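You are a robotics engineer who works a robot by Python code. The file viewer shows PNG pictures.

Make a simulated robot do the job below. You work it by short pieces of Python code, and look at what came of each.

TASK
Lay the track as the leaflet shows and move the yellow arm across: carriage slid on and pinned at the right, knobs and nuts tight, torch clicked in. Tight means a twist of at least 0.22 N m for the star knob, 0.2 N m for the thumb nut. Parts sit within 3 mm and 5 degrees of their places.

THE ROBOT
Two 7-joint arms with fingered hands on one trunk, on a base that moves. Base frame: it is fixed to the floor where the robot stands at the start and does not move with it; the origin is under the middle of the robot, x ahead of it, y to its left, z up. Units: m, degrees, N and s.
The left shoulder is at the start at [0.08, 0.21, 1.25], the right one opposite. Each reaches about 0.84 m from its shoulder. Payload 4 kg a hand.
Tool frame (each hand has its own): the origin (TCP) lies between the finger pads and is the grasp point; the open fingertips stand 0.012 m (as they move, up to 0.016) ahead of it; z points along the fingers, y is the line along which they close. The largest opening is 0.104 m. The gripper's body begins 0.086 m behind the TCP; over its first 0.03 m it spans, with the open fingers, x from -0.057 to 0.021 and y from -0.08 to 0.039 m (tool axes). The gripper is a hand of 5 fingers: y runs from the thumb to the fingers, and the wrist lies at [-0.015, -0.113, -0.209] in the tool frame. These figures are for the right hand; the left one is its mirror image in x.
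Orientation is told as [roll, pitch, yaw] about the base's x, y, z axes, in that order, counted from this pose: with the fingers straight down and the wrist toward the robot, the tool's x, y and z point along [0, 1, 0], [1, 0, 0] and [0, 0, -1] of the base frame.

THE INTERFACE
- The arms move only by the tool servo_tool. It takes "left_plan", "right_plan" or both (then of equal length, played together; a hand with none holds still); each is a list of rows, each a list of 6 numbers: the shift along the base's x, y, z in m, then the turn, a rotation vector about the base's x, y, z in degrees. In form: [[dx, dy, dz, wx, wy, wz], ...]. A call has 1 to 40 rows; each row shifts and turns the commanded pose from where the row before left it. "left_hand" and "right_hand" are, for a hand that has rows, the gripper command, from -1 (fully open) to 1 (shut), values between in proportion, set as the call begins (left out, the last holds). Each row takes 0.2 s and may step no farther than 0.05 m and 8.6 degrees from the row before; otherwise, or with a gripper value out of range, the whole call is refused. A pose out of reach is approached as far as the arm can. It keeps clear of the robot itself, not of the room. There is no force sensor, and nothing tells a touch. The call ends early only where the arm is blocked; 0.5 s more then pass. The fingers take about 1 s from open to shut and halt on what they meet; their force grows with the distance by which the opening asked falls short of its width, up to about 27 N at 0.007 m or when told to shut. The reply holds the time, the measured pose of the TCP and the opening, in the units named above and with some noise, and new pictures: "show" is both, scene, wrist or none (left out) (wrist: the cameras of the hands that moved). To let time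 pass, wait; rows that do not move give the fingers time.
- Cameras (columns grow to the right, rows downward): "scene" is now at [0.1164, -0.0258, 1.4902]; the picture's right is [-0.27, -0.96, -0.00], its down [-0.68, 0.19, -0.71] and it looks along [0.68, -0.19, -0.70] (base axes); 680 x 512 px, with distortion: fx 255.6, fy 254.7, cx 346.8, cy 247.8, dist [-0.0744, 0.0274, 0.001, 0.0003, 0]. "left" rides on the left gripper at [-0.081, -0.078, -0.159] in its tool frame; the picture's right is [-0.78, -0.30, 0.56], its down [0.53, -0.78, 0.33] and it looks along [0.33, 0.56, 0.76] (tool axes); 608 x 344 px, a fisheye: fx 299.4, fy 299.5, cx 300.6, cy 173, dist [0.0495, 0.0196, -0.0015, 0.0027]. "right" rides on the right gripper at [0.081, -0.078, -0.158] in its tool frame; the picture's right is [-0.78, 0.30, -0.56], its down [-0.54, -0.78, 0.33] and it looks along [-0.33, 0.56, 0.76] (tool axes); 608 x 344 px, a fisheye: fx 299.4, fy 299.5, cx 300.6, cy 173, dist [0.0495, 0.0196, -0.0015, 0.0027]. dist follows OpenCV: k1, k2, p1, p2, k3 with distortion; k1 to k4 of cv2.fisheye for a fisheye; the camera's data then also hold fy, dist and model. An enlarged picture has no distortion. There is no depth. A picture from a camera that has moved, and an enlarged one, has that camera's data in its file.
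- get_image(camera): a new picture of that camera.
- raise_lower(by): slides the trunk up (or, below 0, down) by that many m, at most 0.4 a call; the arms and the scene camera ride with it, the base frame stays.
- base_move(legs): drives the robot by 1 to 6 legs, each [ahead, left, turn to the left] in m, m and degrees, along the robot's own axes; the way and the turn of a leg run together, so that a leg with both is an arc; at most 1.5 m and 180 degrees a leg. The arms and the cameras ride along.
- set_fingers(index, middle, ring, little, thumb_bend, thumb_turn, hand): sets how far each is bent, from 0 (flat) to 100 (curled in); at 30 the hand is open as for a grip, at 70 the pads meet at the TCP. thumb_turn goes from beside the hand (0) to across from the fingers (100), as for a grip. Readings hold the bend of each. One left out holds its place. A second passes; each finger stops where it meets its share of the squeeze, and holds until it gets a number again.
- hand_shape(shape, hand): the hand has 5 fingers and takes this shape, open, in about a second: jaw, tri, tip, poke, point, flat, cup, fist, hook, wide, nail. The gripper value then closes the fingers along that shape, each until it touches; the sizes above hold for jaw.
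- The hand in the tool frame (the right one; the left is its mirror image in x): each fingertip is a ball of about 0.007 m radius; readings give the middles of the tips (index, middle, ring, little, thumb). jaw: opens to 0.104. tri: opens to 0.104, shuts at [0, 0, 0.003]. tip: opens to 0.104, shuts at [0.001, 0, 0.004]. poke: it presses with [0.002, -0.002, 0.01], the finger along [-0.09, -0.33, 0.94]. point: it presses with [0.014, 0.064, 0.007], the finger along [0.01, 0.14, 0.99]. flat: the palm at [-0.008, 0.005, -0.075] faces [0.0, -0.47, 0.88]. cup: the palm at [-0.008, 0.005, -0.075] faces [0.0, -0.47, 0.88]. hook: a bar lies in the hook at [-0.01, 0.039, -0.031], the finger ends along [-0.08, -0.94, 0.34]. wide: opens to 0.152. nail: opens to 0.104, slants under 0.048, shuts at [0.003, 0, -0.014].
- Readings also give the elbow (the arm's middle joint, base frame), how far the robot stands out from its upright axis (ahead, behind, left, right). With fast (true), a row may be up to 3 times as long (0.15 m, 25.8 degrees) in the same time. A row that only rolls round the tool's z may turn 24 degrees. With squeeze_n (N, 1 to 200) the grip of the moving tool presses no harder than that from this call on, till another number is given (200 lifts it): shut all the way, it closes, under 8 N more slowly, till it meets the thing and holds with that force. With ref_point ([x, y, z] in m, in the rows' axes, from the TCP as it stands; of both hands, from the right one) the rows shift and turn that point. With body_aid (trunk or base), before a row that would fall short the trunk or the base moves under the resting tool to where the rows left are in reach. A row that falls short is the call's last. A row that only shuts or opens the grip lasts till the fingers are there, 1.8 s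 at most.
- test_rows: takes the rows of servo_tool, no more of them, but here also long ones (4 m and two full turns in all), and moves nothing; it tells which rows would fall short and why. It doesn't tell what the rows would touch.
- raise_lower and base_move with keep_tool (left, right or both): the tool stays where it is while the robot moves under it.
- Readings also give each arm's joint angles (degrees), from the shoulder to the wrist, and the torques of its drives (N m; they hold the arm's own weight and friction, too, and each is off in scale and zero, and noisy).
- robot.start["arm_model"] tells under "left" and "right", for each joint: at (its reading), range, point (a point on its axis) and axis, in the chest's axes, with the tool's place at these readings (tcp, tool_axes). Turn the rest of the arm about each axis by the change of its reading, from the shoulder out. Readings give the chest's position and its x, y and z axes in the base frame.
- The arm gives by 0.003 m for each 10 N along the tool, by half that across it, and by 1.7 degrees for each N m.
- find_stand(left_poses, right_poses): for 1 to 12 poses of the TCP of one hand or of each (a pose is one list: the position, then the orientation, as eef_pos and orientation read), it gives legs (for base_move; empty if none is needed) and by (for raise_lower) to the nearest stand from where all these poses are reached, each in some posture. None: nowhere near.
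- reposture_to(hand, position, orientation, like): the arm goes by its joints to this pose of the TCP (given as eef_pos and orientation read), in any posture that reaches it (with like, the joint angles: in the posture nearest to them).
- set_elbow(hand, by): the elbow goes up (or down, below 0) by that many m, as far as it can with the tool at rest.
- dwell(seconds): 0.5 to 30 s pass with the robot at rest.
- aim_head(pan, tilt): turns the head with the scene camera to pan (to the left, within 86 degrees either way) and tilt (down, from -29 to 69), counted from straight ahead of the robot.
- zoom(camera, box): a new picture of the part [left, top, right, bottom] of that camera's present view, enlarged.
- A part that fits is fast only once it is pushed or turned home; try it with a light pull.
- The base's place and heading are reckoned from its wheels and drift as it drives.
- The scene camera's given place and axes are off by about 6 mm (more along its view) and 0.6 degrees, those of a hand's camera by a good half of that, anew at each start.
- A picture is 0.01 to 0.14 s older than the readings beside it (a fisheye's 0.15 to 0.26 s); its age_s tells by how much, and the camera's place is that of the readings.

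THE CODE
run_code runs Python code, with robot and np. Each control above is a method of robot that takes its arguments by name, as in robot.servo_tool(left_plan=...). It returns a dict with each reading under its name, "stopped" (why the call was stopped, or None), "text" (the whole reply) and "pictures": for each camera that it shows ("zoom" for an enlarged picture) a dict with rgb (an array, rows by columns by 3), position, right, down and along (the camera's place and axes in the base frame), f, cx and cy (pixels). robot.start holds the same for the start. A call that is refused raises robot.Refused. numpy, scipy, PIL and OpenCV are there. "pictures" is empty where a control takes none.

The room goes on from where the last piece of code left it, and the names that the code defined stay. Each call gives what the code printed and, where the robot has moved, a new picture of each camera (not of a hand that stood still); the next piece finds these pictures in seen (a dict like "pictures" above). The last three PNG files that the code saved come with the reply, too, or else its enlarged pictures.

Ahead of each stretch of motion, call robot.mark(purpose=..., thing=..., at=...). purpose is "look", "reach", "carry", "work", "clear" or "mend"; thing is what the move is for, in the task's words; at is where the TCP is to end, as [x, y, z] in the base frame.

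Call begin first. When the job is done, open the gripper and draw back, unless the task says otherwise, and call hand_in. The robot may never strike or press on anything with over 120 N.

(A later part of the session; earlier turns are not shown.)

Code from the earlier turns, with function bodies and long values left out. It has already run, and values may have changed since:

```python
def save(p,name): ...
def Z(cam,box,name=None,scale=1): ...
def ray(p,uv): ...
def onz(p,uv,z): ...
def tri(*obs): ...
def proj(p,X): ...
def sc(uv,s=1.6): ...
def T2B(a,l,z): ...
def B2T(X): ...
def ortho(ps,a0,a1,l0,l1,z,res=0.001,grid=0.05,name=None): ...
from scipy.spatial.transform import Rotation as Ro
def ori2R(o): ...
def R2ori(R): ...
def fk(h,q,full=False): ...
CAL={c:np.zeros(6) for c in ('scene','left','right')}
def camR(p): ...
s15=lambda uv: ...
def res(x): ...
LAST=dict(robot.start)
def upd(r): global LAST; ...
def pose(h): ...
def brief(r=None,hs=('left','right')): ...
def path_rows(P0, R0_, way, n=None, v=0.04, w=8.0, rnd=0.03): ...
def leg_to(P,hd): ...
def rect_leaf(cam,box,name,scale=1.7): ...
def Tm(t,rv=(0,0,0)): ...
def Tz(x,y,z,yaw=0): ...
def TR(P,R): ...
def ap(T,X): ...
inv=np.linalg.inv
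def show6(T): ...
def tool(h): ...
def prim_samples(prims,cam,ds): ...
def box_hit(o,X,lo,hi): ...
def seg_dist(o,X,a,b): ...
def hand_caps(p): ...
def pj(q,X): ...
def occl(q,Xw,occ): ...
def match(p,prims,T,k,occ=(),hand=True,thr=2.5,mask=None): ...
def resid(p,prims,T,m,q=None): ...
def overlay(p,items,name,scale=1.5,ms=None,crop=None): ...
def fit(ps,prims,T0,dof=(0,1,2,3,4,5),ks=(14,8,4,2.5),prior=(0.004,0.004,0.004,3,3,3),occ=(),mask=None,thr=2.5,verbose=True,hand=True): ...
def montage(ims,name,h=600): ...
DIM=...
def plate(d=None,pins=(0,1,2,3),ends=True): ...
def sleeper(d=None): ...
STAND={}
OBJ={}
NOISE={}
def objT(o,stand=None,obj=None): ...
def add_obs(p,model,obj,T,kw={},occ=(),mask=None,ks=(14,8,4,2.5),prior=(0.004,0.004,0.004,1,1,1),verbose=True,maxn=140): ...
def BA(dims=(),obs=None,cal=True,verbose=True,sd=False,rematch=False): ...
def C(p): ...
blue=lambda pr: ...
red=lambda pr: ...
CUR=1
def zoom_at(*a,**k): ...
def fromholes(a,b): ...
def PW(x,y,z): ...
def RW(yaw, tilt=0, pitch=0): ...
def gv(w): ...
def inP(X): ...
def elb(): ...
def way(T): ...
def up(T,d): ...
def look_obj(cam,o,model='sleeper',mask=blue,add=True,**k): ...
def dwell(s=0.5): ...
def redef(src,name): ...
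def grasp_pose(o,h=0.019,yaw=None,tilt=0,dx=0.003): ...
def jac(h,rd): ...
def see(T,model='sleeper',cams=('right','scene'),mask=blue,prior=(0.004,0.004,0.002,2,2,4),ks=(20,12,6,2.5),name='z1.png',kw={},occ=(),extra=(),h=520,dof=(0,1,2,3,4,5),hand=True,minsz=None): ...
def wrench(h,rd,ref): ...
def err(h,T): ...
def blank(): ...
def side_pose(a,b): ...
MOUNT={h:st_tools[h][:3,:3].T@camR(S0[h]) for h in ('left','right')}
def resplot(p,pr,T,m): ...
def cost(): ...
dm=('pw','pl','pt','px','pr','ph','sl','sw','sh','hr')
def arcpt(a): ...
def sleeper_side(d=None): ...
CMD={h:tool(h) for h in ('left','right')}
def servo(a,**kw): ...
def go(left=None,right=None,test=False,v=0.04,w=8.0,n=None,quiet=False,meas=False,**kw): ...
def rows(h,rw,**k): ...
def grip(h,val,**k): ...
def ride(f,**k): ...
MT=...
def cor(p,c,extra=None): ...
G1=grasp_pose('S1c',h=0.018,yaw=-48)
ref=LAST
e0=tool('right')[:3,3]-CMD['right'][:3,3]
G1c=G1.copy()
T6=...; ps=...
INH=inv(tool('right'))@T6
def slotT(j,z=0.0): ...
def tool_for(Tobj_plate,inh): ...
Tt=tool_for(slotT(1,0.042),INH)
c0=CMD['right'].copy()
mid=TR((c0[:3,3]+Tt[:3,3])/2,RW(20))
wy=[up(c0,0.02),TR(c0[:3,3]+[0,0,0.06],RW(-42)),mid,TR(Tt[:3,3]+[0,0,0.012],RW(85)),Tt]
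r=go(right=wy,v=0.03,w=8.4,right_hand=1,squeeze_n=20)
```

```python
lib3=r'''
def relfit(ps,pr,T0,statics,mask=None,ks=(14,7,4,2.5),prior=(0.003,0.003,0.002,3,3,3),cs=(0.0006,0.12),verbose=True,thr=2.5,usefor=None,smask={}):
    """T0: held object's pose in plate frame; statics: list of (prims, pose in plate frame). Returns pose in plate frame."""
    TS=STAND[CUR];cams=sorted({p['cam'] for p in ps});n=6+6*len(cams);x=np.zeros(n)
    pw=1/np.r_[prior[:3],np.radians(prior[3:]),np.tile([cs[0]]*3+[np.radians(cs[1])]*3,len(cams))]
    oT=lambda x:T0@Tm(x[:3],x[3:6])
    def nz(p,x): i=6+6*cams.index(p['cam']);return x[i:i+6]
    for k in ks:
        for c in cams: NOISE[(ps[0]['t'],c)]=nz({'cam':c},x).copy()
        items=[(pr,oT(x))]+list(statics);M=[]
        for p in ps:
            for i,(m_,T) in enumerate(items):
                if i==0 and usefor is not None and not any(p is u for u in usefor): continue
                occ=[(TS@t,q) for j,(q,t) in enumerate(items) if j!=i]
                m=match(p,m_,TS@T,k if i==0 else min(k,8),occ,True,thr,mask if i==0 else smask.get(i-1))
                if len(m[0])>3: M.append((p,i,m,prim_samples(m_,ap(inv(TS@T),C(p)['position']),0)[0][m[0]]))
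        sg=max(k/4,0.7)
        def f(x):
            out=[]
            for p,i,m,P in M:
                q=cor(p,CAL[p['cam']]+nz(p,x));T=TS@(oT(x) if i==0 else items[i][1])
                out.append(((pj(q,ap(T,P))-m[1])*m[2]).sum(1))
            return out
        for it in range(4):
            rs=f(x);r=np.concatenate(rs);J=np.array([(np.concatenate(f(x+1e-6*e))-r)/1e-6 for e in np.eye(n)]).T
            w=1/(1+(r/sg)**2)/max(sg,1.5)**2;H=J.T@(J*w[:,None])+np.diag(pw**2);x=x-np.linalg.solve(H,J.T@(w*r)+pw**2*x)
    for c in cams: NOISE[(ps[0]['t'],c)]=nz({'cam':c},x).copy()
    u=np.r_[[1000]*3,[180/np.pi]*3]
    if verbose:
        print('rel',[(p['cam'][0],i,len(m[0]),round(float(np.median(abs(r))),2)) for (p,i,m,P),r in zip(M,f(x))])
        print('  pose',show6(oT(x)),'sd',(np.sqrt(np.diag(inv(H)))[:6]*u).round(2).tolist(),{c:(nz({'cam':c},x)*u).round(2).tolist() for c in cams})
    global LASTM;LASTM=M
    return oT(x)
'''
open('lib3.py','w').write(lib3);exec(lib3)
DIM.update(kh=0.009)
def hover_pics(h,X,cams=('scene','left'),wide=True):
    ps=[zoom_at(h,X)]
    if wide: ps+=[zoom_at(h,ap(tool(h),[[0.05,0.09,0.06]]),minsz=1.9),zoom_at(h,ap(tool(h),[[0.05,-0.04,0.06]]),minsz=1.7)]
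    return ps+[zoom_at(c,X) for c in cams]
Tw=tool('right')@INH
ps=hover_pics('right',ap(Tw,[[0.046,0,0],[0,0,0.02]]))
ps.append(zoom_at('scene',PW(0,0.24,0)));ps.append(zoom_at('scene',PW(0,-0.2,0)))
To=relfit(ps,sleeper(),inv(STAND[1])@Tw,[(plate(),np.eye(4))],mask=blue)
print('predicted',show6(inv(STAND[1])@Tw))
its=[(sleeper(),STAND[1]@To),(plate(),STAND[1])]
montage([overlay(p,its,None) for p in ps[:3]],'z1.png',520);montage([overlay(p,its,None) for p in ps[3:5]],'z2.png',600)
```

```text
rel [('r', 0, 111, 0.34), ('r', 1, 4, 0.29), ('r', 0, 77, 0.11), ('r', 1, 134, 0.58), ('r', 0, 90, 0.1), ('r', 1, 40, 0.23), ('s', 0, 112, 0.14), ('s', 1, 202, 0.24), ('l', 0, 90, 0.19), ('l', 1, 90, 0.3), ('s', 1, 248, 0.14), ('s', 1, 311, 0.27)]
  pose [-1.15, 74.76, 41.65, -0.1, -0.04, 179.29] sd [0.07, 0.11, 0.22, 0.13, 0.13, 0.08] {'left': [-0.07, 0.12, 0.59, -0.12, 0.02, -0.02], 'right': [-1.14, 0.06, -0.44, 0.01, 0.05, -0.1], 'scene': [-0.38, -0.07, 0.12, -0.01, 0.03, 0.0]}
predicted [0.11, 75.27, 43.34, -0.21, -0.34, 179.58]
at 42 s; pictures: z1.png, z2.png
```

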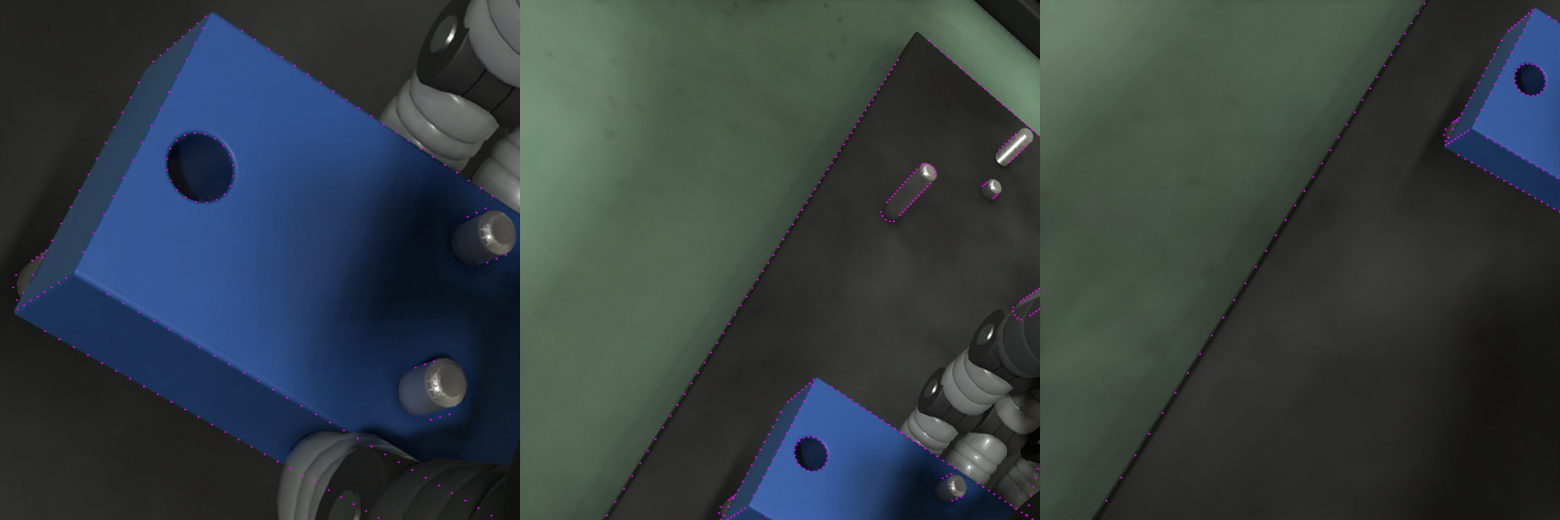

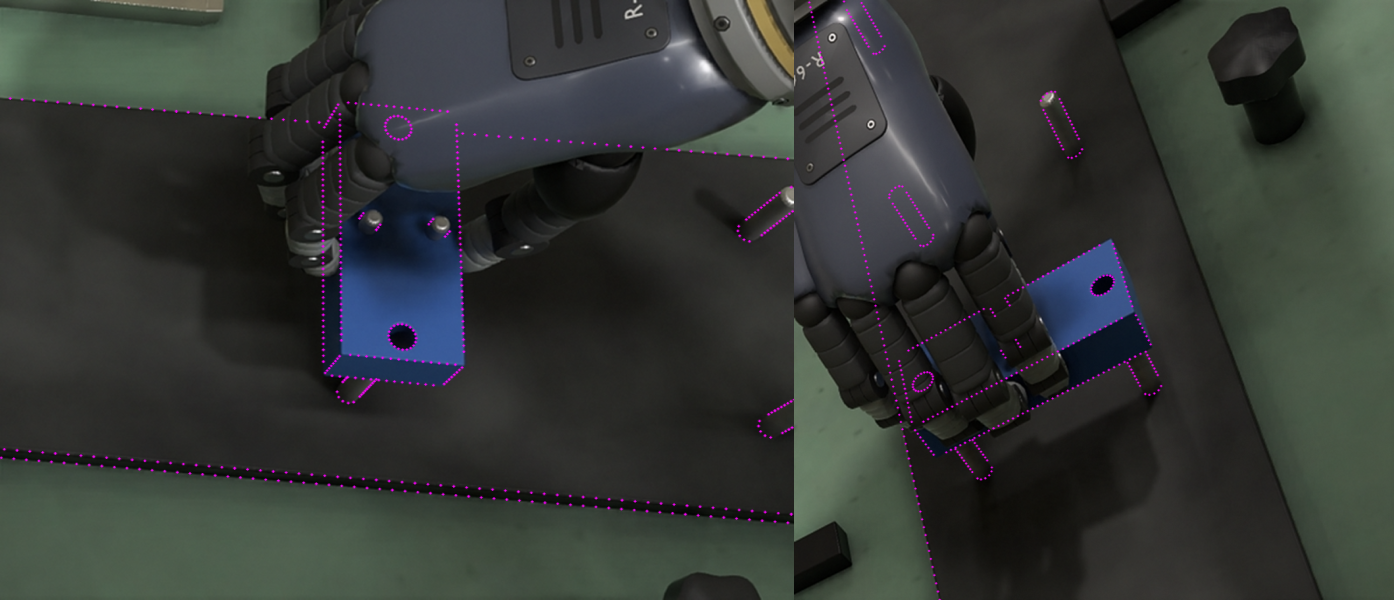

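```python
def obj_cmd(h,To,Tg): return STAND[CUR]@Tg@inv(To)@inv(STAND[CUR])@CMD[h]
def meas_sleeper(h,pred,placed=(),name='z1.png',cams=('scene','left'),verbose=True):
    Tw=STAND[CUR]@pred
    ps=hover_pics(h,ap(Tw,[[0.046,0,0],[0,0,0.02]]),cams=cams)
    ps.append(zoom_at('scene',PW(0,pred[1,3]+0.16,0)))
    if 'left' in cams: ps.append(zoom_at('left',PW(0,0.25,0),minsz=1.2))
    st=[(plate(),np.eye(4))]+[(sleeper(),slotT(j)) for j in placed]
    To=relfit(ps,sleeper(),pred,st,mask=blue,verbose=verbose,smask={i+1:blue for i in range(len(placed))})
    its=[(sleeper(),STAND[CUR]@To)]+[(a,STAND[CUR]@b) for a,b in st]
    if name: montage([overlay(p,its,None) for p in [ps[0]]+ps[3:3+len(cams)]],name,400)
    return To,ps
def moved(h,To,Tt0): return inv(STAND[CUR])@tool(h)@inv(Tt0)@STAND[CUR]@To
Tt0=tool('right')
r=go(right=obj_cmd('right',To,slotT(1,0.035)),v=0.004);dwell()
pred=moved('right',To,Tt0);print('pred',show6(pred))
To,ps=meas_sleeper('right',pred)
```

```text
right t 43.8 err [0.94, -0.11, 0.72, 0.2, 0.58, -0.13] w 0.0312 q [82.1, 67.3, -105.5, 113.0, 96.4, -65.4, -60.5] elbow [-0.202, -0.243, 0.274]
pred [0.53, 74.72, 34.44, 0.0, -0.24, -179.71]
rel [('r', 0, 111, 0.32), ('r', 1, 8, 0.65), ('r', 0, 77, 0.16), ('r', 1, 74, 0.2), ('r', 0, 91, 0.15), ('r', 1, 8, 0.42), ('s', 0, 110, 0.18), ('s', 1, 196, 0.25), ('l', 0, 89, 0.16), ('l', 1, 80, 0.35), ('s', 1, 250, 0.16), ('l', 0, 7, 0.21), ('l', 1, 211, 0.31)]
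  pose [0.49, 74.99, 34.38, -0.26, -0.56, -179.52] sd [0.07, 0.11, 0.18, 0.13, 0.13, 0.09] {'left': [0.14, -0.38, 1.6, -0.11, -0.0, 0.01], 'right': [-1.02, 0.02, -0.41, 0.11, 0.03, 0.0], 'scene': [0.15, -0.11, -0.25, -0.01, -0.01, -0.01]}
at 44 s; pictures: scene, right, z1.png
```

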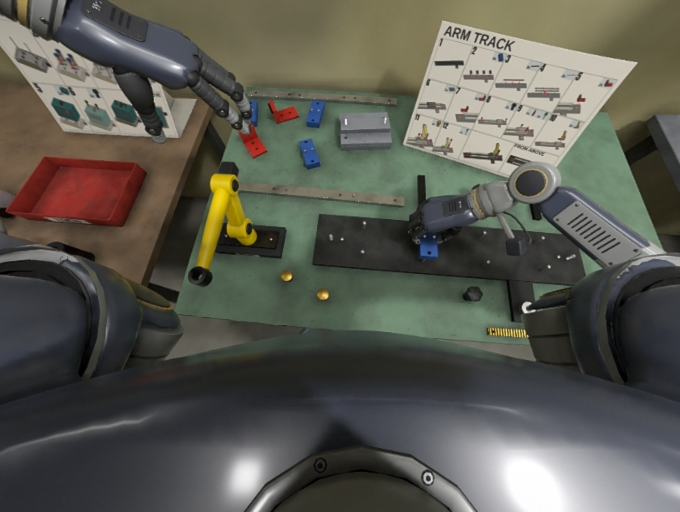

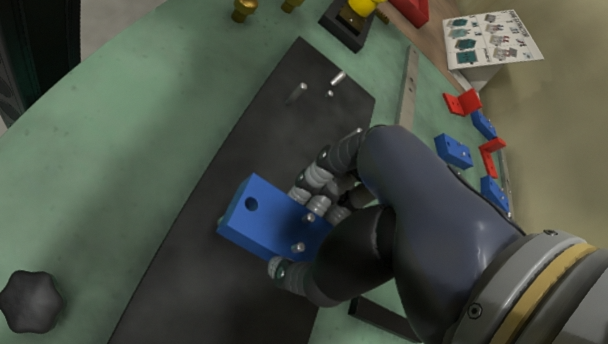

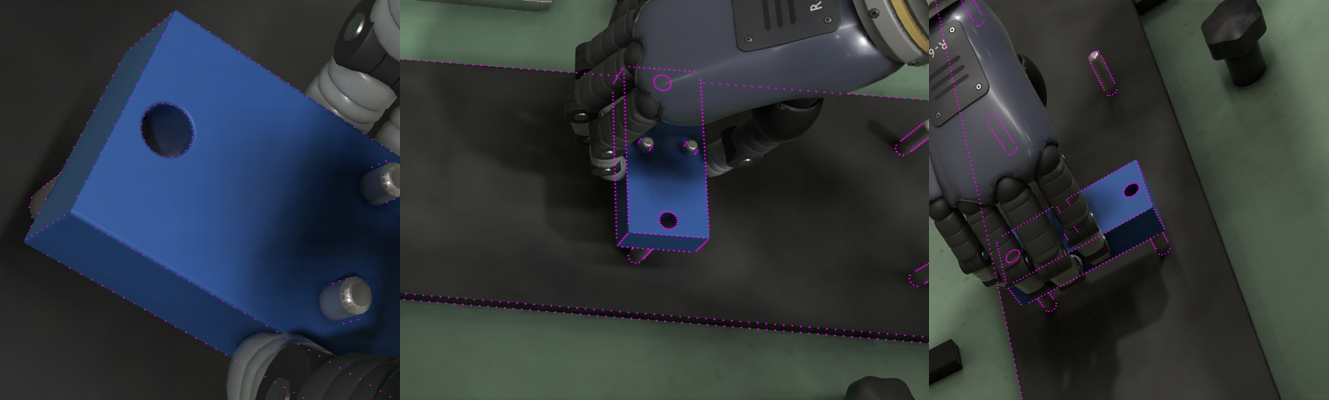

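```python
Tt0=tool('right');ref=LAST
Ta=obj_cmd('right',To,slotT(1,To[2,3]-0.002));Tb_=up(Ta,-0.007)
r=go(right=[Ta,Tb_],v=0.003);pred=moved('right',To,Tt0);print(show6(pred),wrench('right',r,ref))
if pred[2,3]<0.0275:
    r=go(right=up(Tb_,-0.0254-0.002),v=0.006);pred=moved('right',To,Tt0);print(show6(pred),wrench('right',r,ref))
dwell();To2,ps=meas_sleeper('right',pred)
```

```text
right t 45.6 err [0.43, -0.21, 1.55, 0.08, 0.63, -0.16] w 0.0312 q [82.5, 66.5, -107.1, 113.0, 94.4, -64.1, -60.3] elbow [-0.201, -0.246, 0.276]
[-0.39, 74.8, 26.11, 0.12, -0.05, 179.97] (array([ 0.6712, -0.2719,  1.4389]), array([-0.2714,  0.2383,  0.134 ]))
right t 47.2 err [-0.55, -0.13, 2.05, 0.18, 0.63, -0.35] w 0.0321 q [83.2, 63.7, -110.5, 110.2, 91.9, -62.3, -63.2] elbow [-0.21, -0.239, 0.26]
[-1.36, 74.9, -0.8, 0.02, -0.05, 179.77] (array([ 1.4271, -1.9848,  7.512 ]), array([-0.0917,  0.3929,  0.2065]))
rel [('r', 0, 106, 0.29), ('r', 1, 13, 0.81), ('r', 0, 73, 0.24), ('r', 1, 108, 0.46), ('r', 0, 84, 0.27), ('r', 1, 38, 0.34), ('s', 0, 102, 0.34), ('s', 1, 161, 0.19), ('l', 0, 76, 0.27), ('l', 1, 71, 0.29), ('s', 0, 13, 0.39), ('s', 1, 249, 0.13), ('l', 0, 4, 0.09), ('l', 1, 195, 0.27)]
  pose [-0.2, 74.96, 0.58, -0.33, 0.21, 179.63] sd [0.06, 0.1, 0.16, 0.13, 0.15, 0.09] {'left': [-0.54, 0.18, 0.74, -0.08, -0.13, 0.0], 'right': [-0.01, 0.18, 0.04, 0.11, 0.08, -0.25], 'scene': [0.05, 0.06, 0.06, 0.0, -0.01, -0.01]}
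at 48 s; pictures: scene, right, z1.png
```

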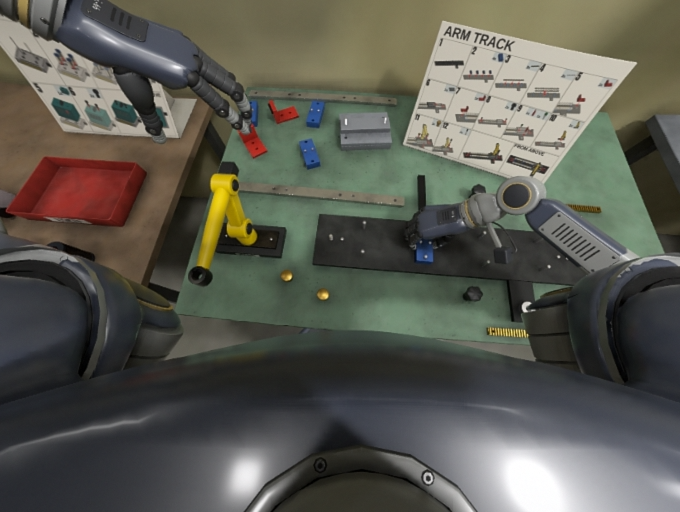

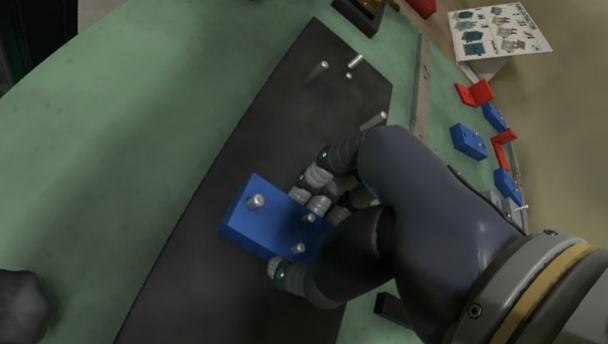

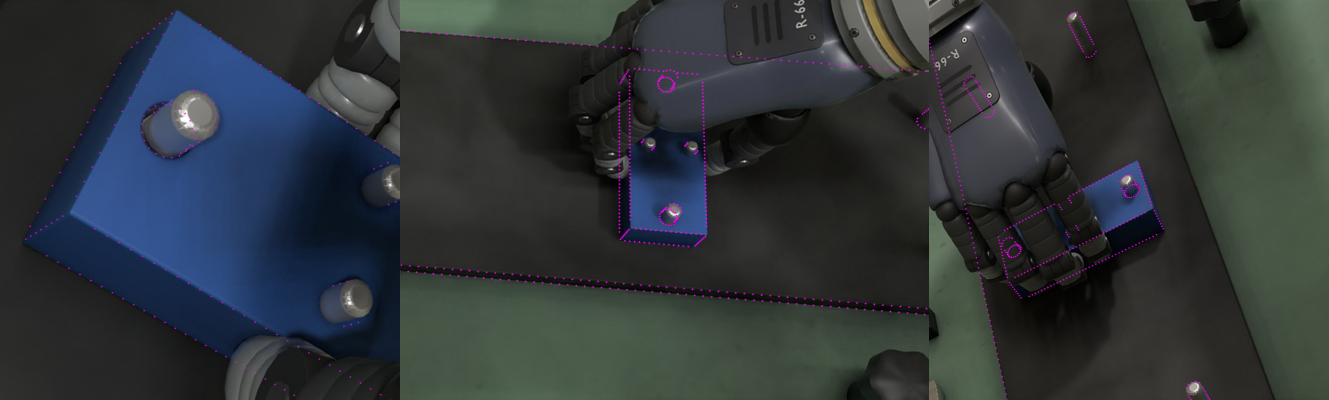

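```python
robot.mark(purpose='work',thing='blue sleeper',at=list(CMD['right'][:3,3]))
Tt1=tool('right');Cs=CMD['right'].copy()
r=go(right=up(Cs,-0.004),v=0.002);print(show6(moved('right',To2,Tt1)),wrench('right',r,ref));dwell()
To3,ps=meas_sleeper('right',To2,name=None)
r=go(right=up(Cs,0.0065),v=0.004);print(show6(moved('right',To2,Tt1)),wrench('right',r,ref));dwell()
To4,ps=meas_sleeper('right',moved('right',To2,Tt1))
```

```text
right t 48.6 err [0.85, 1.0, 6.75, 0.28, 0.63, -0.35] w 0.0324 q [83.1, 63.5, -110.6, 110.1, 91.7, -62.1, -63.2] elbow [-0.208, -0.236, 0.257]
[1.21, 76.11, 1.27, -0.43, 0.2, 179.63] (array([ 1.5167, -4.4996, 14.3607]), array([0.4565, 0.4187, 0.2586]))
rel [('r', 0, 104, 0.34), ('r', 1, 12, 1.01), ('r', 0, 71, 0.14), ('r', 1, 108, 0.56), ('r', 0, 85, 0.19), ('r', 1, 37, 0.5), ('s', 0, 107, 0.55), ('s', 1, 162, 0.21), ('l', 0, 78, 0.37), ('l', 1, 70, 0.44), ('s', 0, 14, 0.46), ('s', 1, 250, 0.15), ('l', 1, 193, 0.31)]
  pose [-0.19, 75.18, 0.43, -0.31, -0.12, 179.88] sd [0.06, 0.1, 0.16, 0.13, 0.14, 0.09] {'left': [-0.62, 0.3, 0.81, -0.07, -0.13, -0.01], 'right': [-1.52, 0.12, 0.22, 0.02, -0.06, -0.2], 'scene': [0.11, 0.07, 0.34, -0.0, -0.01, -0.04]}
right t 50.3 err [-0.3, -0.25, 0.85, -0.02, 0.72, -0.16] w 0.0324 q [83.0, 64.1, -109.8, 110.8, 92.1, -62.9, -62.4] elbow [-0.205, -0.237, 0.262]
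[0.03, 74.78, 5.87, -0.13, 0.11, 179.83] (array([ 1.1395, -0.7204, -2.2927]), array([0.5018, 0.1841, 0.0839]))
rel [('r', 0, 108, 0.27), ('r', 1, 9, 0.8), ('r', 0, 70, 0.15), ('r', 1, 109, 0.5), ('r', 0, 84, 0.18), ('r', 1, 37, 0.3), ('s', 0, 99, 0.53), ('s', 1, 158, 0.24), ('l', 0, 78, 0.29), ('l', 1, 60, 0.35), ('s', 1, 249, 0.14), ('l', 0, 5, 0.25), ('l', 1, 195, 0.3)]
  pose [-0.04, 74.84, 5.43, -0.02, 0.25, 179.76] sd [0.05, 0.1, 0.16, 0.13, 0.14, 0.09] {'left': [-0.62, 0.21, 0.73, -0.09, -0.12, -0.01], 'right': [-0.21, -0.16, 0.4, 0.08, 0.14, -0.11], 'scene': [0.07, -0.03, 0.17, -0.0, -0.01, -0.04]}
at 51 s; pictures: scene, right, z1.png
```

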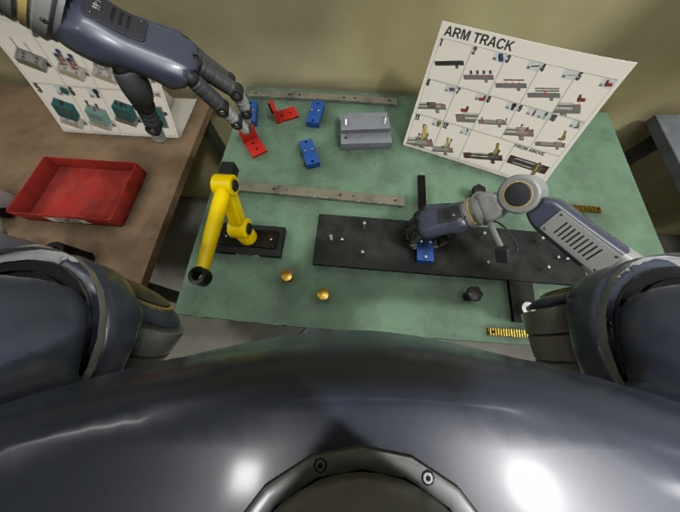

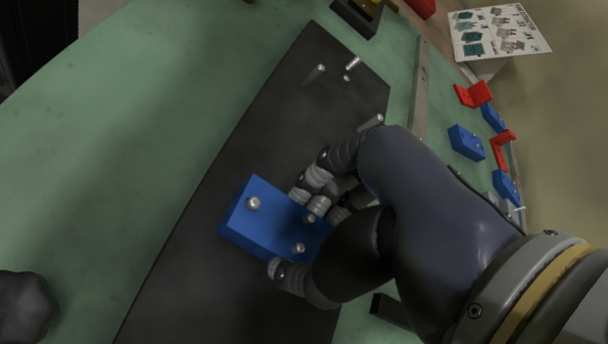

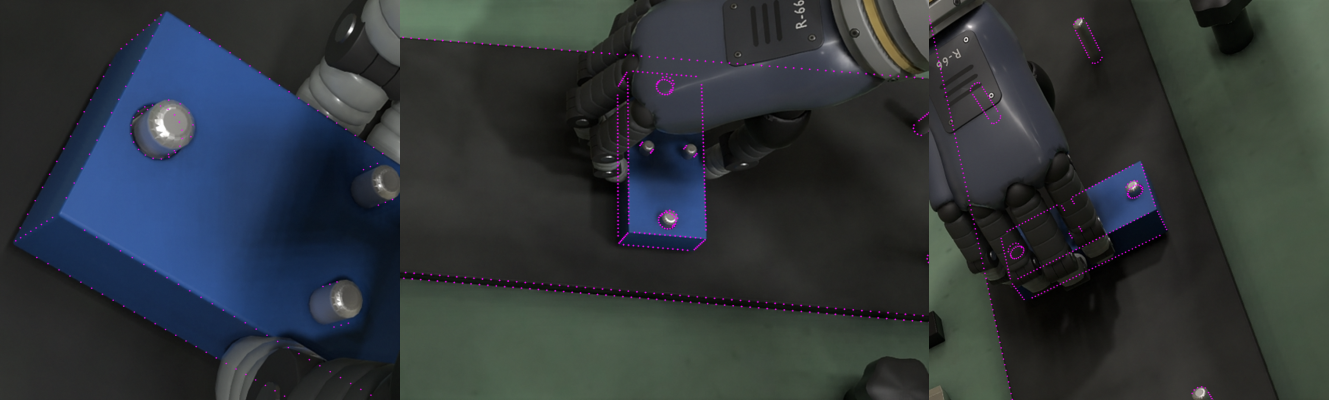

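```python
r=go(right=up(Cs,-0.001),v=0.005)
G2=grasp_pose('S2',h=0.0165,yaw=110,tilt=20,dx=0.002)
robot.mark(purpose='clear',thing='blue sleeper',at=list(up(Cs,0.06)[:3,3]))
r=upd(robot.hand_shape(shape='tri',hand='right'));print(r['right_fingertips'],r['right_bend'])
robot.mark(purpose='reach',thing='blue sleeper',at=list(G2[:3,3]))
c0=CMD['right'].copy()
wy=[up(c0,0.04),TR(PW(0.05,0.14,0.085),RW(94,4)),TR(up(G2,0.07)[:3,3]-STAND[1][:3,:3]@[0.02,0.02,0],G2[:3,:3]),up(G2,0.021)]
t=go(right=wy,test=True)
if 'every row' in t['text']:
    r=go(right=wy,right_hand=gv(0.064),squeeze_n=12);dwell();print(LAST['right_fingertips'])
    T6,ps=see(STAND[1]@OBJ['S2'],prior=(0.003,0.003,0.001,.5,.5,2),h=400,dof=(0,1,5))
```

```text
right t 51.6 err [-0.07, 1.52, 2.45, 0.08, 0.73, -0.15] w 0.0321 q [83.2, 63.5, -110.4, 110.2, 91.7, -62.4, -63.1] elbow [-0.208, -0.238, 0.256]
[[0.0088, 0.0568, 0.0029], [-0.0093, 0.0557, 0.0049], [-0.0251, -0.0069, -0.0519], [-0.0361, -0.0086, -0.057], [-0.0001, -0.0576, 0.0012]] [31.0, 32.0, 93.0, 93.0, 33.0, 98.0]
14 rows: every row is in reach
right 
right t 56.5 err [-0.99, 0.37, -0.43, -0.12, 0.45, -0.1] w 0.0645 q [-5.8, 69.3, -74.8, 30.7, 103.3, -55.4, -93.7] elbow [0.038, 0.066, 0.274]
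[[0.0077, 0.0384, 0.0046], [-0.0087, 0.0385, 0.0036], [-0.0248, -0.008, -0.0547], [-0.0355, -0.0074, -0.062], [-0.0003, -0.0385, 0.0032]]
fit [('right', 181, 0.46), ('scene', 132, 1.79)] sd [0.02, 0.02, 0.03] moved [1.05, 1.0, 0.0, 0.0, 0.0, -0.08]
at 57 s; pictures: scene, right, z1.png
```

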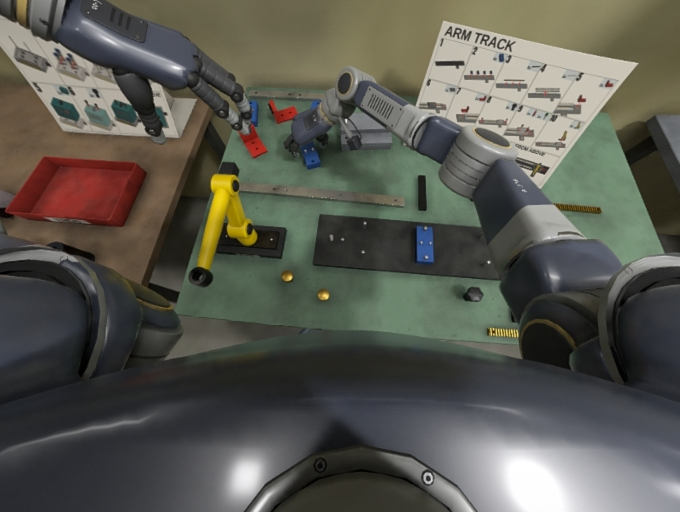

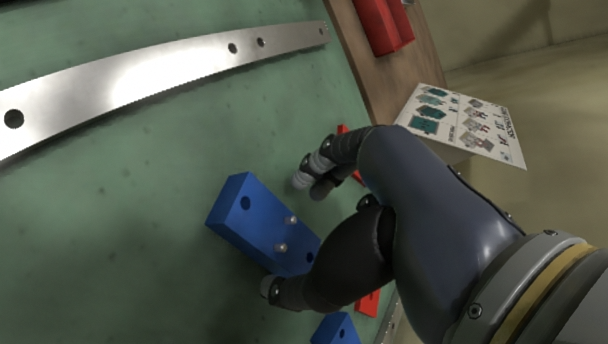

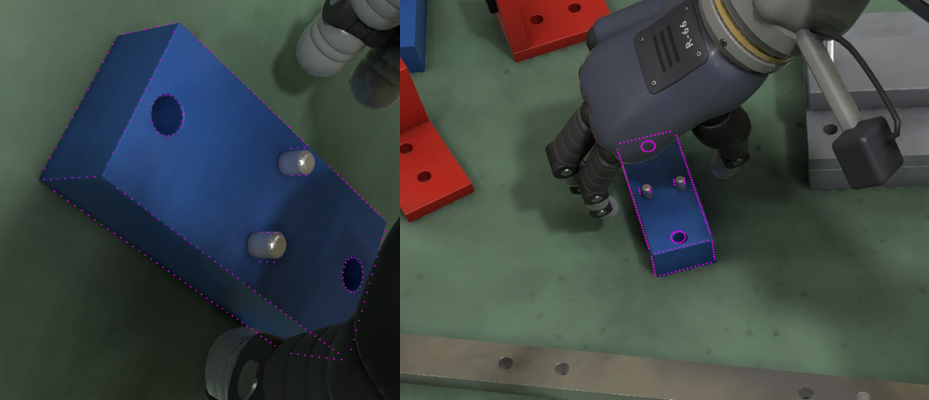

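```python
for p in ps: add_obs(p,'sleeper','S2',STAND[1]@OBJ['S2'],mask=blue,verbose=False)
def descend_grip(h,G,Tobj,T6,sq=12,v=0.007,tol=3.0):
    Gc=T6@inv(Tobj)@G if T6 is not None else G
    e0=tool(h)[:3,3]-CMD[h][:3,3];Gd=Gc.copy();Gd[:2,3]-=e0[:2]*0.5
    ref=LAST;r=go(**{h:Gd},v=v,quiet=True);e=err(h,Gc);print('down err',e.tolist(),wrench(h,r,ref)[0].round(1))
    if abs(e[:3]).max()>tol: return False
    grip(h,1,squeeze_n=sq);dwell();return True
ok=descend_grip('right',G2,STAND[1]@OBJ['S2'],T6)
if ok:
    T7,ps=see(T6,prior=(0.003,0.003,0.001,2,2,4),h=400,cams=('right',));INH=inv(tool('right'))@T7;print('in hand',show6(INH),show6(inv(T6)@T7))
```

```text
down err [-1.56, 0.52, 0.07, -0.12, 0.45, 0.07] [ 6.7  3.7 -1.8]
grip 0.0355 [57.0, 58.0, 98.0, 99.0, 55.0, 100.0] [[8.6, 22.1, 4.1], [-8.0, 23.4, 3.9], [-25.2, -6.4, -59.4], [-36.2, -8.3, -66.5], [-0.3, -27.0, 3.1]]
fit [('right', 123, 0.2)] sd [0.07, 0.07, 0.1, 0.07, 0.08, 0.06] moved [-1.26, -0.52, -0.38, -0.14, 0.36, 0.04]
in hand [3.86, -1.41, 15.89, 179.78, -19.89, -179.97] [-1.26, -0.52, -0.38, -0.14, 0.36, 0.04]
at 61 s; pictures: scene, right, z1.png
```

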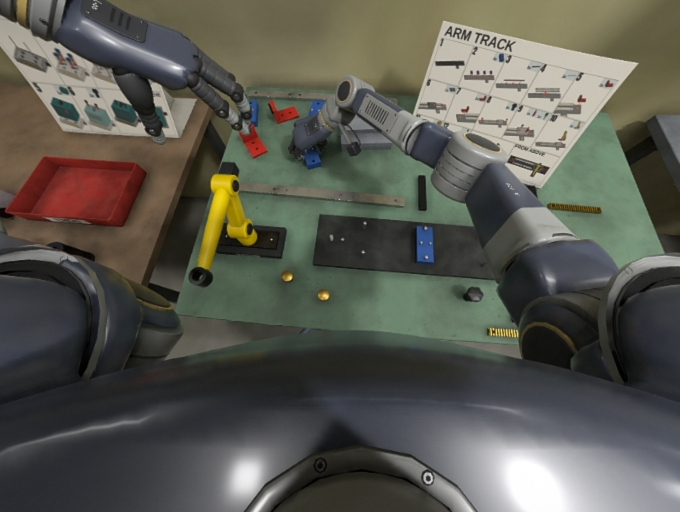

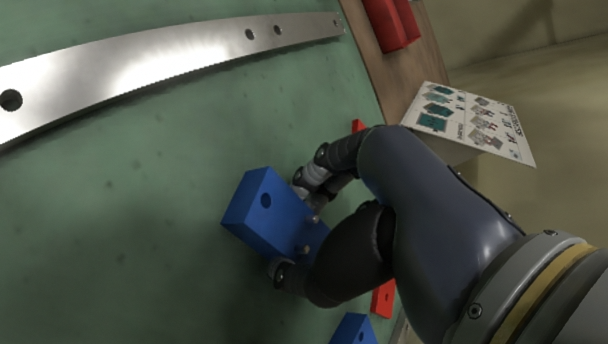

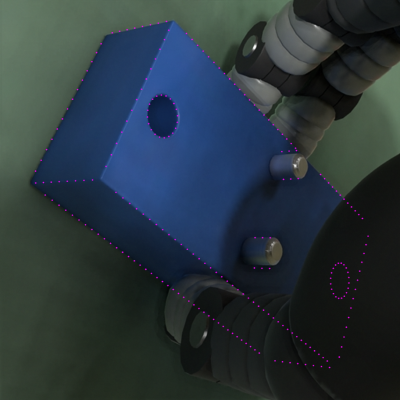

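```python
def norm_inh(I): return I if I[0,0]>0 else I@Tz(0,0,0,180)
INH=norm_inh(INH)
def carry_sleeper(j,placed,via=None,cams=('scene','left')):
    global INH
    Tt=tool_for(slotT(j,0.040),INH)
    robot.mark(purpose='carry',thing='blue sleeper',at=list(tool_for(slotT(j),INH)[:3,3]))
    c0=CMD['right'].copy()
    wy=via if via is not None else [up(c0,0.025),TR(c0[:3,3]*0.8+Tt[:3,3]*0.2+[0,0,0.065],c0[:3,:3])]
    wy=wy+[up(Tt,0.018),Tt]
    t=go(right=wy,test=True)
    if 'every row' not in t['text']: return None
    go(right=wy,v=0.035,right_hand=1,squeeze_n=20);dwell()
    return meas_sleeper('right',inv(STAND[CUR])@tool('right')@INH,placed,cams=cams)[0]
def fine(h,To,Tg,meas,tol=(0.00045,0.5),tries=3):
    for i in range(tries):
        Tt0=tool(h);go(**{h:obj_cmd(h,To,Tg)},v=0.004,quiet=True);dwell()
        To=meas(moved(h,To,Tt0));e=show6(inv(Tg)@To)
        print('  off',e)
        if np.hypot(e[0],e[1])<tol[0]*1000*1.6 and abs(e[5])<tol[1]*1.6 and max(abs(e[3]),abs(e[4]))<1.2: break
    return To
To=carry_sleeper(0,(1,))
To=fine('right',To,slotT(0,0.0355),lambda p:meas_sleeper('right',p,(1,))[0],tries=1)
```

```text
11 rows: every row is in reach
right 
right t 64.2 err [-1.17, -0.32, 1.18, 0.08, 0.54, -0.25] w 0.0327 q [57.3, 59.2, -114.1, 126.7, 39.8, -51.4, -12.1] elbow [-0.095, -0.188, 0.239]
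rel [('r', 0, 108, 0.36), ('r', 1, 13, 1.11), ('r', 0, 73, 0.24), ('r', 1, 118, 0.17), ('r', 0, 54, 0.15), ('r', 1, 81, 0.13), ('s', 0, 61, 0.28), ('s', 1, 166, 0.22), ('l', 0, 88, 0.44), ('l', 1, 54, 0.19), ('s', 1, 86, 0.2), ('l', 0, 88, 0.16), ('l', 1, 136, 0.25)]
  pose [-0.96, 224.38, 40.76, -0.84, -0.48, 179.64] sd [0.07, 0.08, 0.15, 0.12, 0.12, 0.07] {'left': [-0.14, -0.35, 0.64, 0.01, 0.01, -0.04], 'right': [-0.59, 0.52, 0.09, 0.02, 0.09, -0.08], 'scene': [-0.11, -0.13, 0.08, -0.01, -0.0, -0.04]}
rel [('r', 0, 109, 0.34), ('r', 1, 15, 1.18), ('r', 0, 76, 0.21), ('r', 1, 115, 0.19), ('r', 0, 58, 0.16), ('r', 1, 75, 0.12), ('s', 0, 61, 0.35), ('s', 1, 157, 0.21), ('s', 2, 17, 1.36), ('l', 0, 78, 0.19), ('l', 1, 48, 0.13), ('s', 1, 81, 0.22), ('l', 0, 78, 0.18), ('l', 1, 123, 0.22)]
  pose [-0.5, 225.14, 35.53, 0.23, -0.2, -179.91] sd [0.08, 0.07, 0.16, 0.12, 0.12, 0.07] {'left': [-0.23, -0.22, 0.34, 0.01, 0.02, -0.04], 'right': [-1.22, 0.63, -0.46, 0.09, 0.07, -0.11], 'scene': [-0.13, -0.23, 0.48, -0.02, -0.01, -0.04]}
  off [0.5, -0.14, 0.03, 0.23, -0.2, 0.09]
at 66 s; pictures: scene, right, z1.png
```

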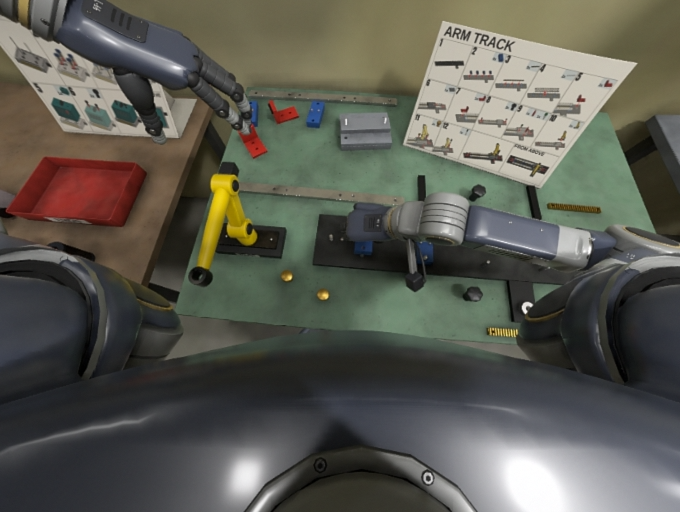

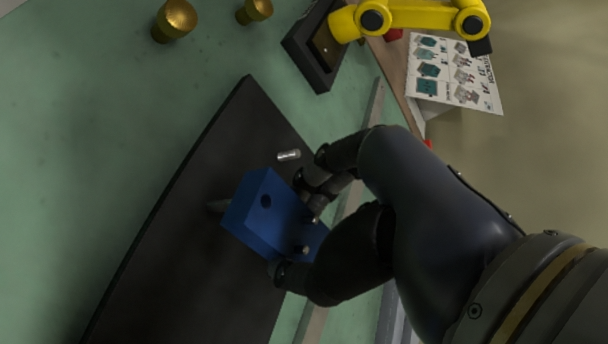

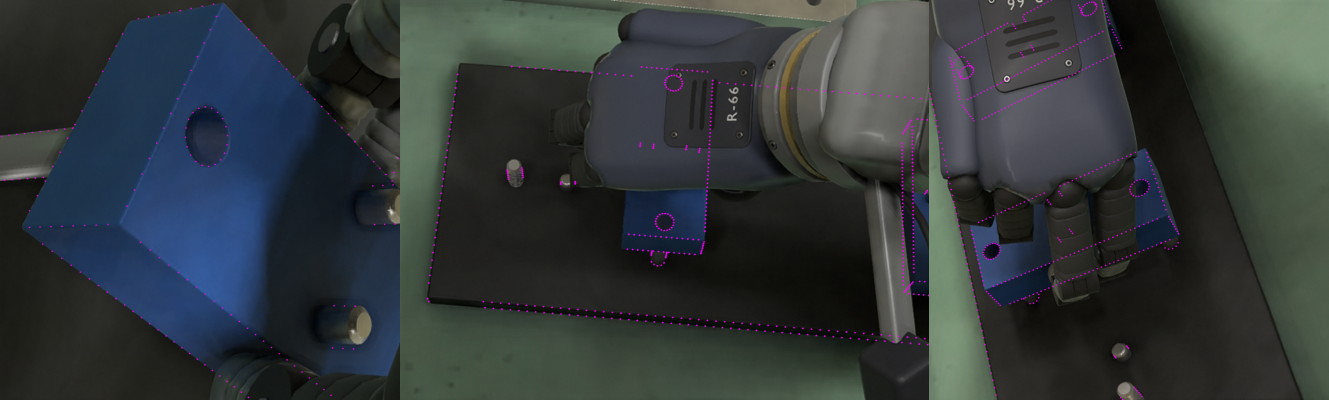

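```python
def insert(h,To,Tseat,d1=0.009,press=0.0025,v1=0.003,v2=0.006,lag=0.0028):
    """lower from To to the seat; checks after the first d1 that it entered"""
    Tt0=tool(h);ref=LAST
    Tg=Tseat.copy();Tg[2,3]=To[2,3]-0.002;Ta=obj_cmd(h,To,Tg);Tb=up(Ta,-(d1-0.002))
    r=go(**{h:[Ta,Tb]},v=v1,quiet=True);pred=moved(h,To,Tt0);F=wrench(h,r,ref)[0]
    short=pred[2,3]-(To[2,3]-d1);print('entry: short by %.1f mm'%(short*1000),show6(pred),F.round(1))
    if short>lag: return False,pred
    r=go(**{h:up(Tb,-(To[2,3]-d1-Tseat[2,3])-press)},v=v2,quiet=True);pred=moved(h,To,Tt0);print('seat',show6(pred),wrench(h,r,ref)[0].round(1))
    return True,pred
ok,pred=insert('right',To,slotT(0));dwell()
To2,ps=meas_sleeper('right',pred,(1,))
if ok and To2[2,3]<0.0012:
    c0=CMD['right'].copy()
    robot.mark(purpose='clear',thing='blue sleeper',at=list(up(c0,0.1)[:3,3]))
    grip('right',gv(0.054))
    r=go(right=[up(c0,0.04),TR(PW(0.06,0.25,0.11),RW(84,20))],v=0.035,right_hand=gv(0.062))
```

```text
entry: short by 4.1 mm [-0.05, 224.82, 30.62, -0.47, 0.3, -179.7] [ 0.2 -1.2 13.5]
rel [('r', 0, 107, 0.32), ('r', 1, 9, 1.12), ('r', 0, 80, 0.27), ('r', 1, 107, 0.15), ('r', 0, 57, 0.2), ('r', 1, 64, 0.18), ('s', 0, 53, 0.18), ('s', 1, 152, 0.2), ('s', 2, 20, 0.92), ('l', 0, 78, 0.27), ('l', 1, 39, 0.15), ('s', 1, 84, 0.19), ('l', 0, 78, 0.33), ('l', 1, 114, 0.24)]
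  pose [0.15, 225.46, 25.85, -0.32, -1.01, -179.9] sd [0.08, 0.08, 0.17, 0.12, 0.12, 0.07] {'left': [-0.56, -0.07, 0.53, 0.04, -0.08, -0.01], 'right': [0.01, 0.79, 1.09, -0.08, 0.1, -0.05], 'scene': [-0.05, -0.05, 0.3, -0.0, -0.0, -0.03]}
at 68 s; pictures: scene, right, z1.png
```

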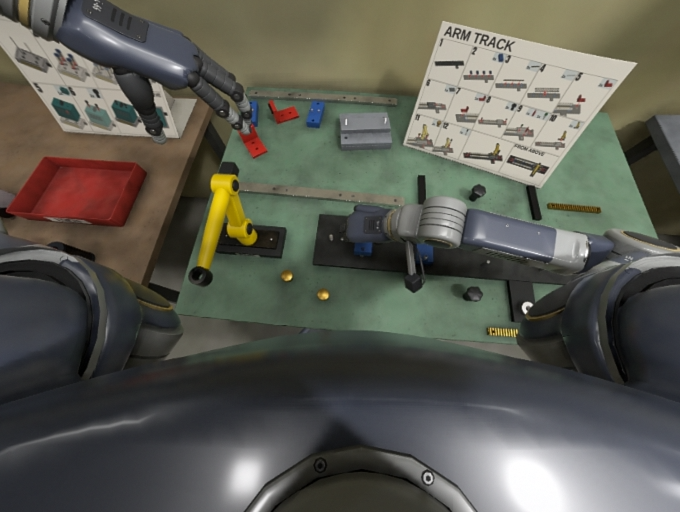

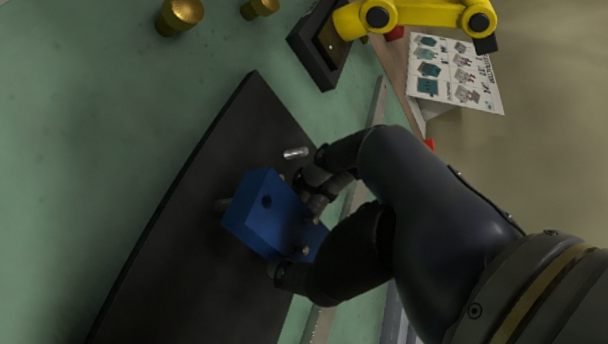

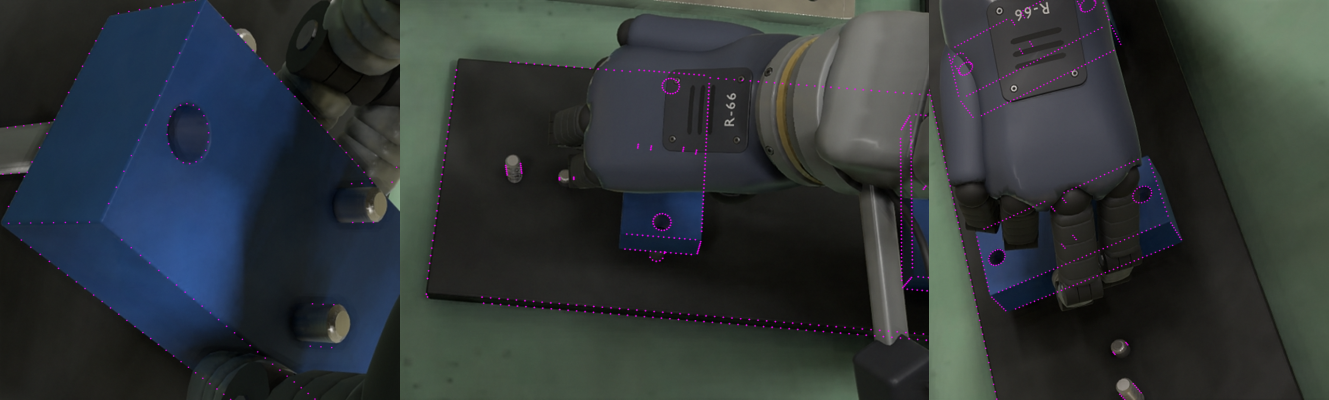

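```python
def seat(h,To,Tseat,press=0.002,v=0.006):
    Tt0=tool(h);ref=LAST;Tg=Tseat.copy();Tg[2,3]-=press
    Tm_=Tseat.copy();Tm_[2,3]=To[2,3]-0.003
    r=go(**{h:[obj_cmd(h,To,Tm_),obj_cmd(h,To,Tg)]},v=v,quiet=True);F=wrench(h,r,ref)[0];dwell();pred=moved(h,To,Tt0);print('seat',show6(pred),F.round(1));return pred
pred=seat('right',To2,slotT(0))
To2,ps=meas_sleeper('right',pred,(1,))
if To2[2,3]<0.0012:
    c0=CMD['right'].copy()
    robot.mark(purpose='clear',thing='blue sleeper',at=list(PW(0.06,0.25,0.11)))
    grip('right',gv(0.054))
    r=go(right=[up(c0,0.04),TR(PW(0.06,0.25,0.11),RW(84,20))],v=0.035,right_hand=gv(0.062))
```

```text
seat [2.68, 225.48, 0.32, -0.02, 0.09, -179.9] [ 5.8 -2.1  4.6]
rel [('r', 0, 101, 0.44), ('r', 1, 12, 1.15), ('r', 0, 75, 0.31), ('r', 1, 99, 0.22), ('r', 0, 54, 0.32), ('r', 1, 47, 0.09), ('s', 0, 50, 0.35), ('s', 1, 151, 0.21), ('s', 2, 7, 0.94), ('l', 0, 68, 0.29), ('l', 1, 57, 0.11), ('s', 1, 84, 0.11), ('l', 0, 70, 0.2), ('l', 1, 142, 0.21)]
  pose [0.41, 225.44, 0.78, -0.1, 0.01, -179.78] sd [0.08, 0.08, 0.14, 0.12, 0.13, 0.07] {'left': [-0.52, -0.06, 0.16, 0.05, -0.05, 0.0], 'right': [-0.81, -0.29, -0.39, 0.04, 0.02, 0.18], 'scene': [-0.05, 0.06, 0.01, -0.0, -0.01, -0.02]}
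grip 0.0559 [46.0, 50.0, 97.0, 98.0, 49.0, 100.0] [[8.8, 38.3, 3.9], [-7.2, 34.4, 3.9], [-24.9, -7.1, -58.1], [-37.1, -6.6, -63.5], [0.0, -35.0, 2.9]]
right t 72.6 err [-0.58, -0.04, 2.38, 0.07, 0.75, -0.22] w 0.0614 q [42.8, 64.1, -94.1, 120.0, 50.1, -60.9, -7.0] elbow [-0.041, -0.151, 0.256]
at 73 s; pictures: scene, right, z1.png
```

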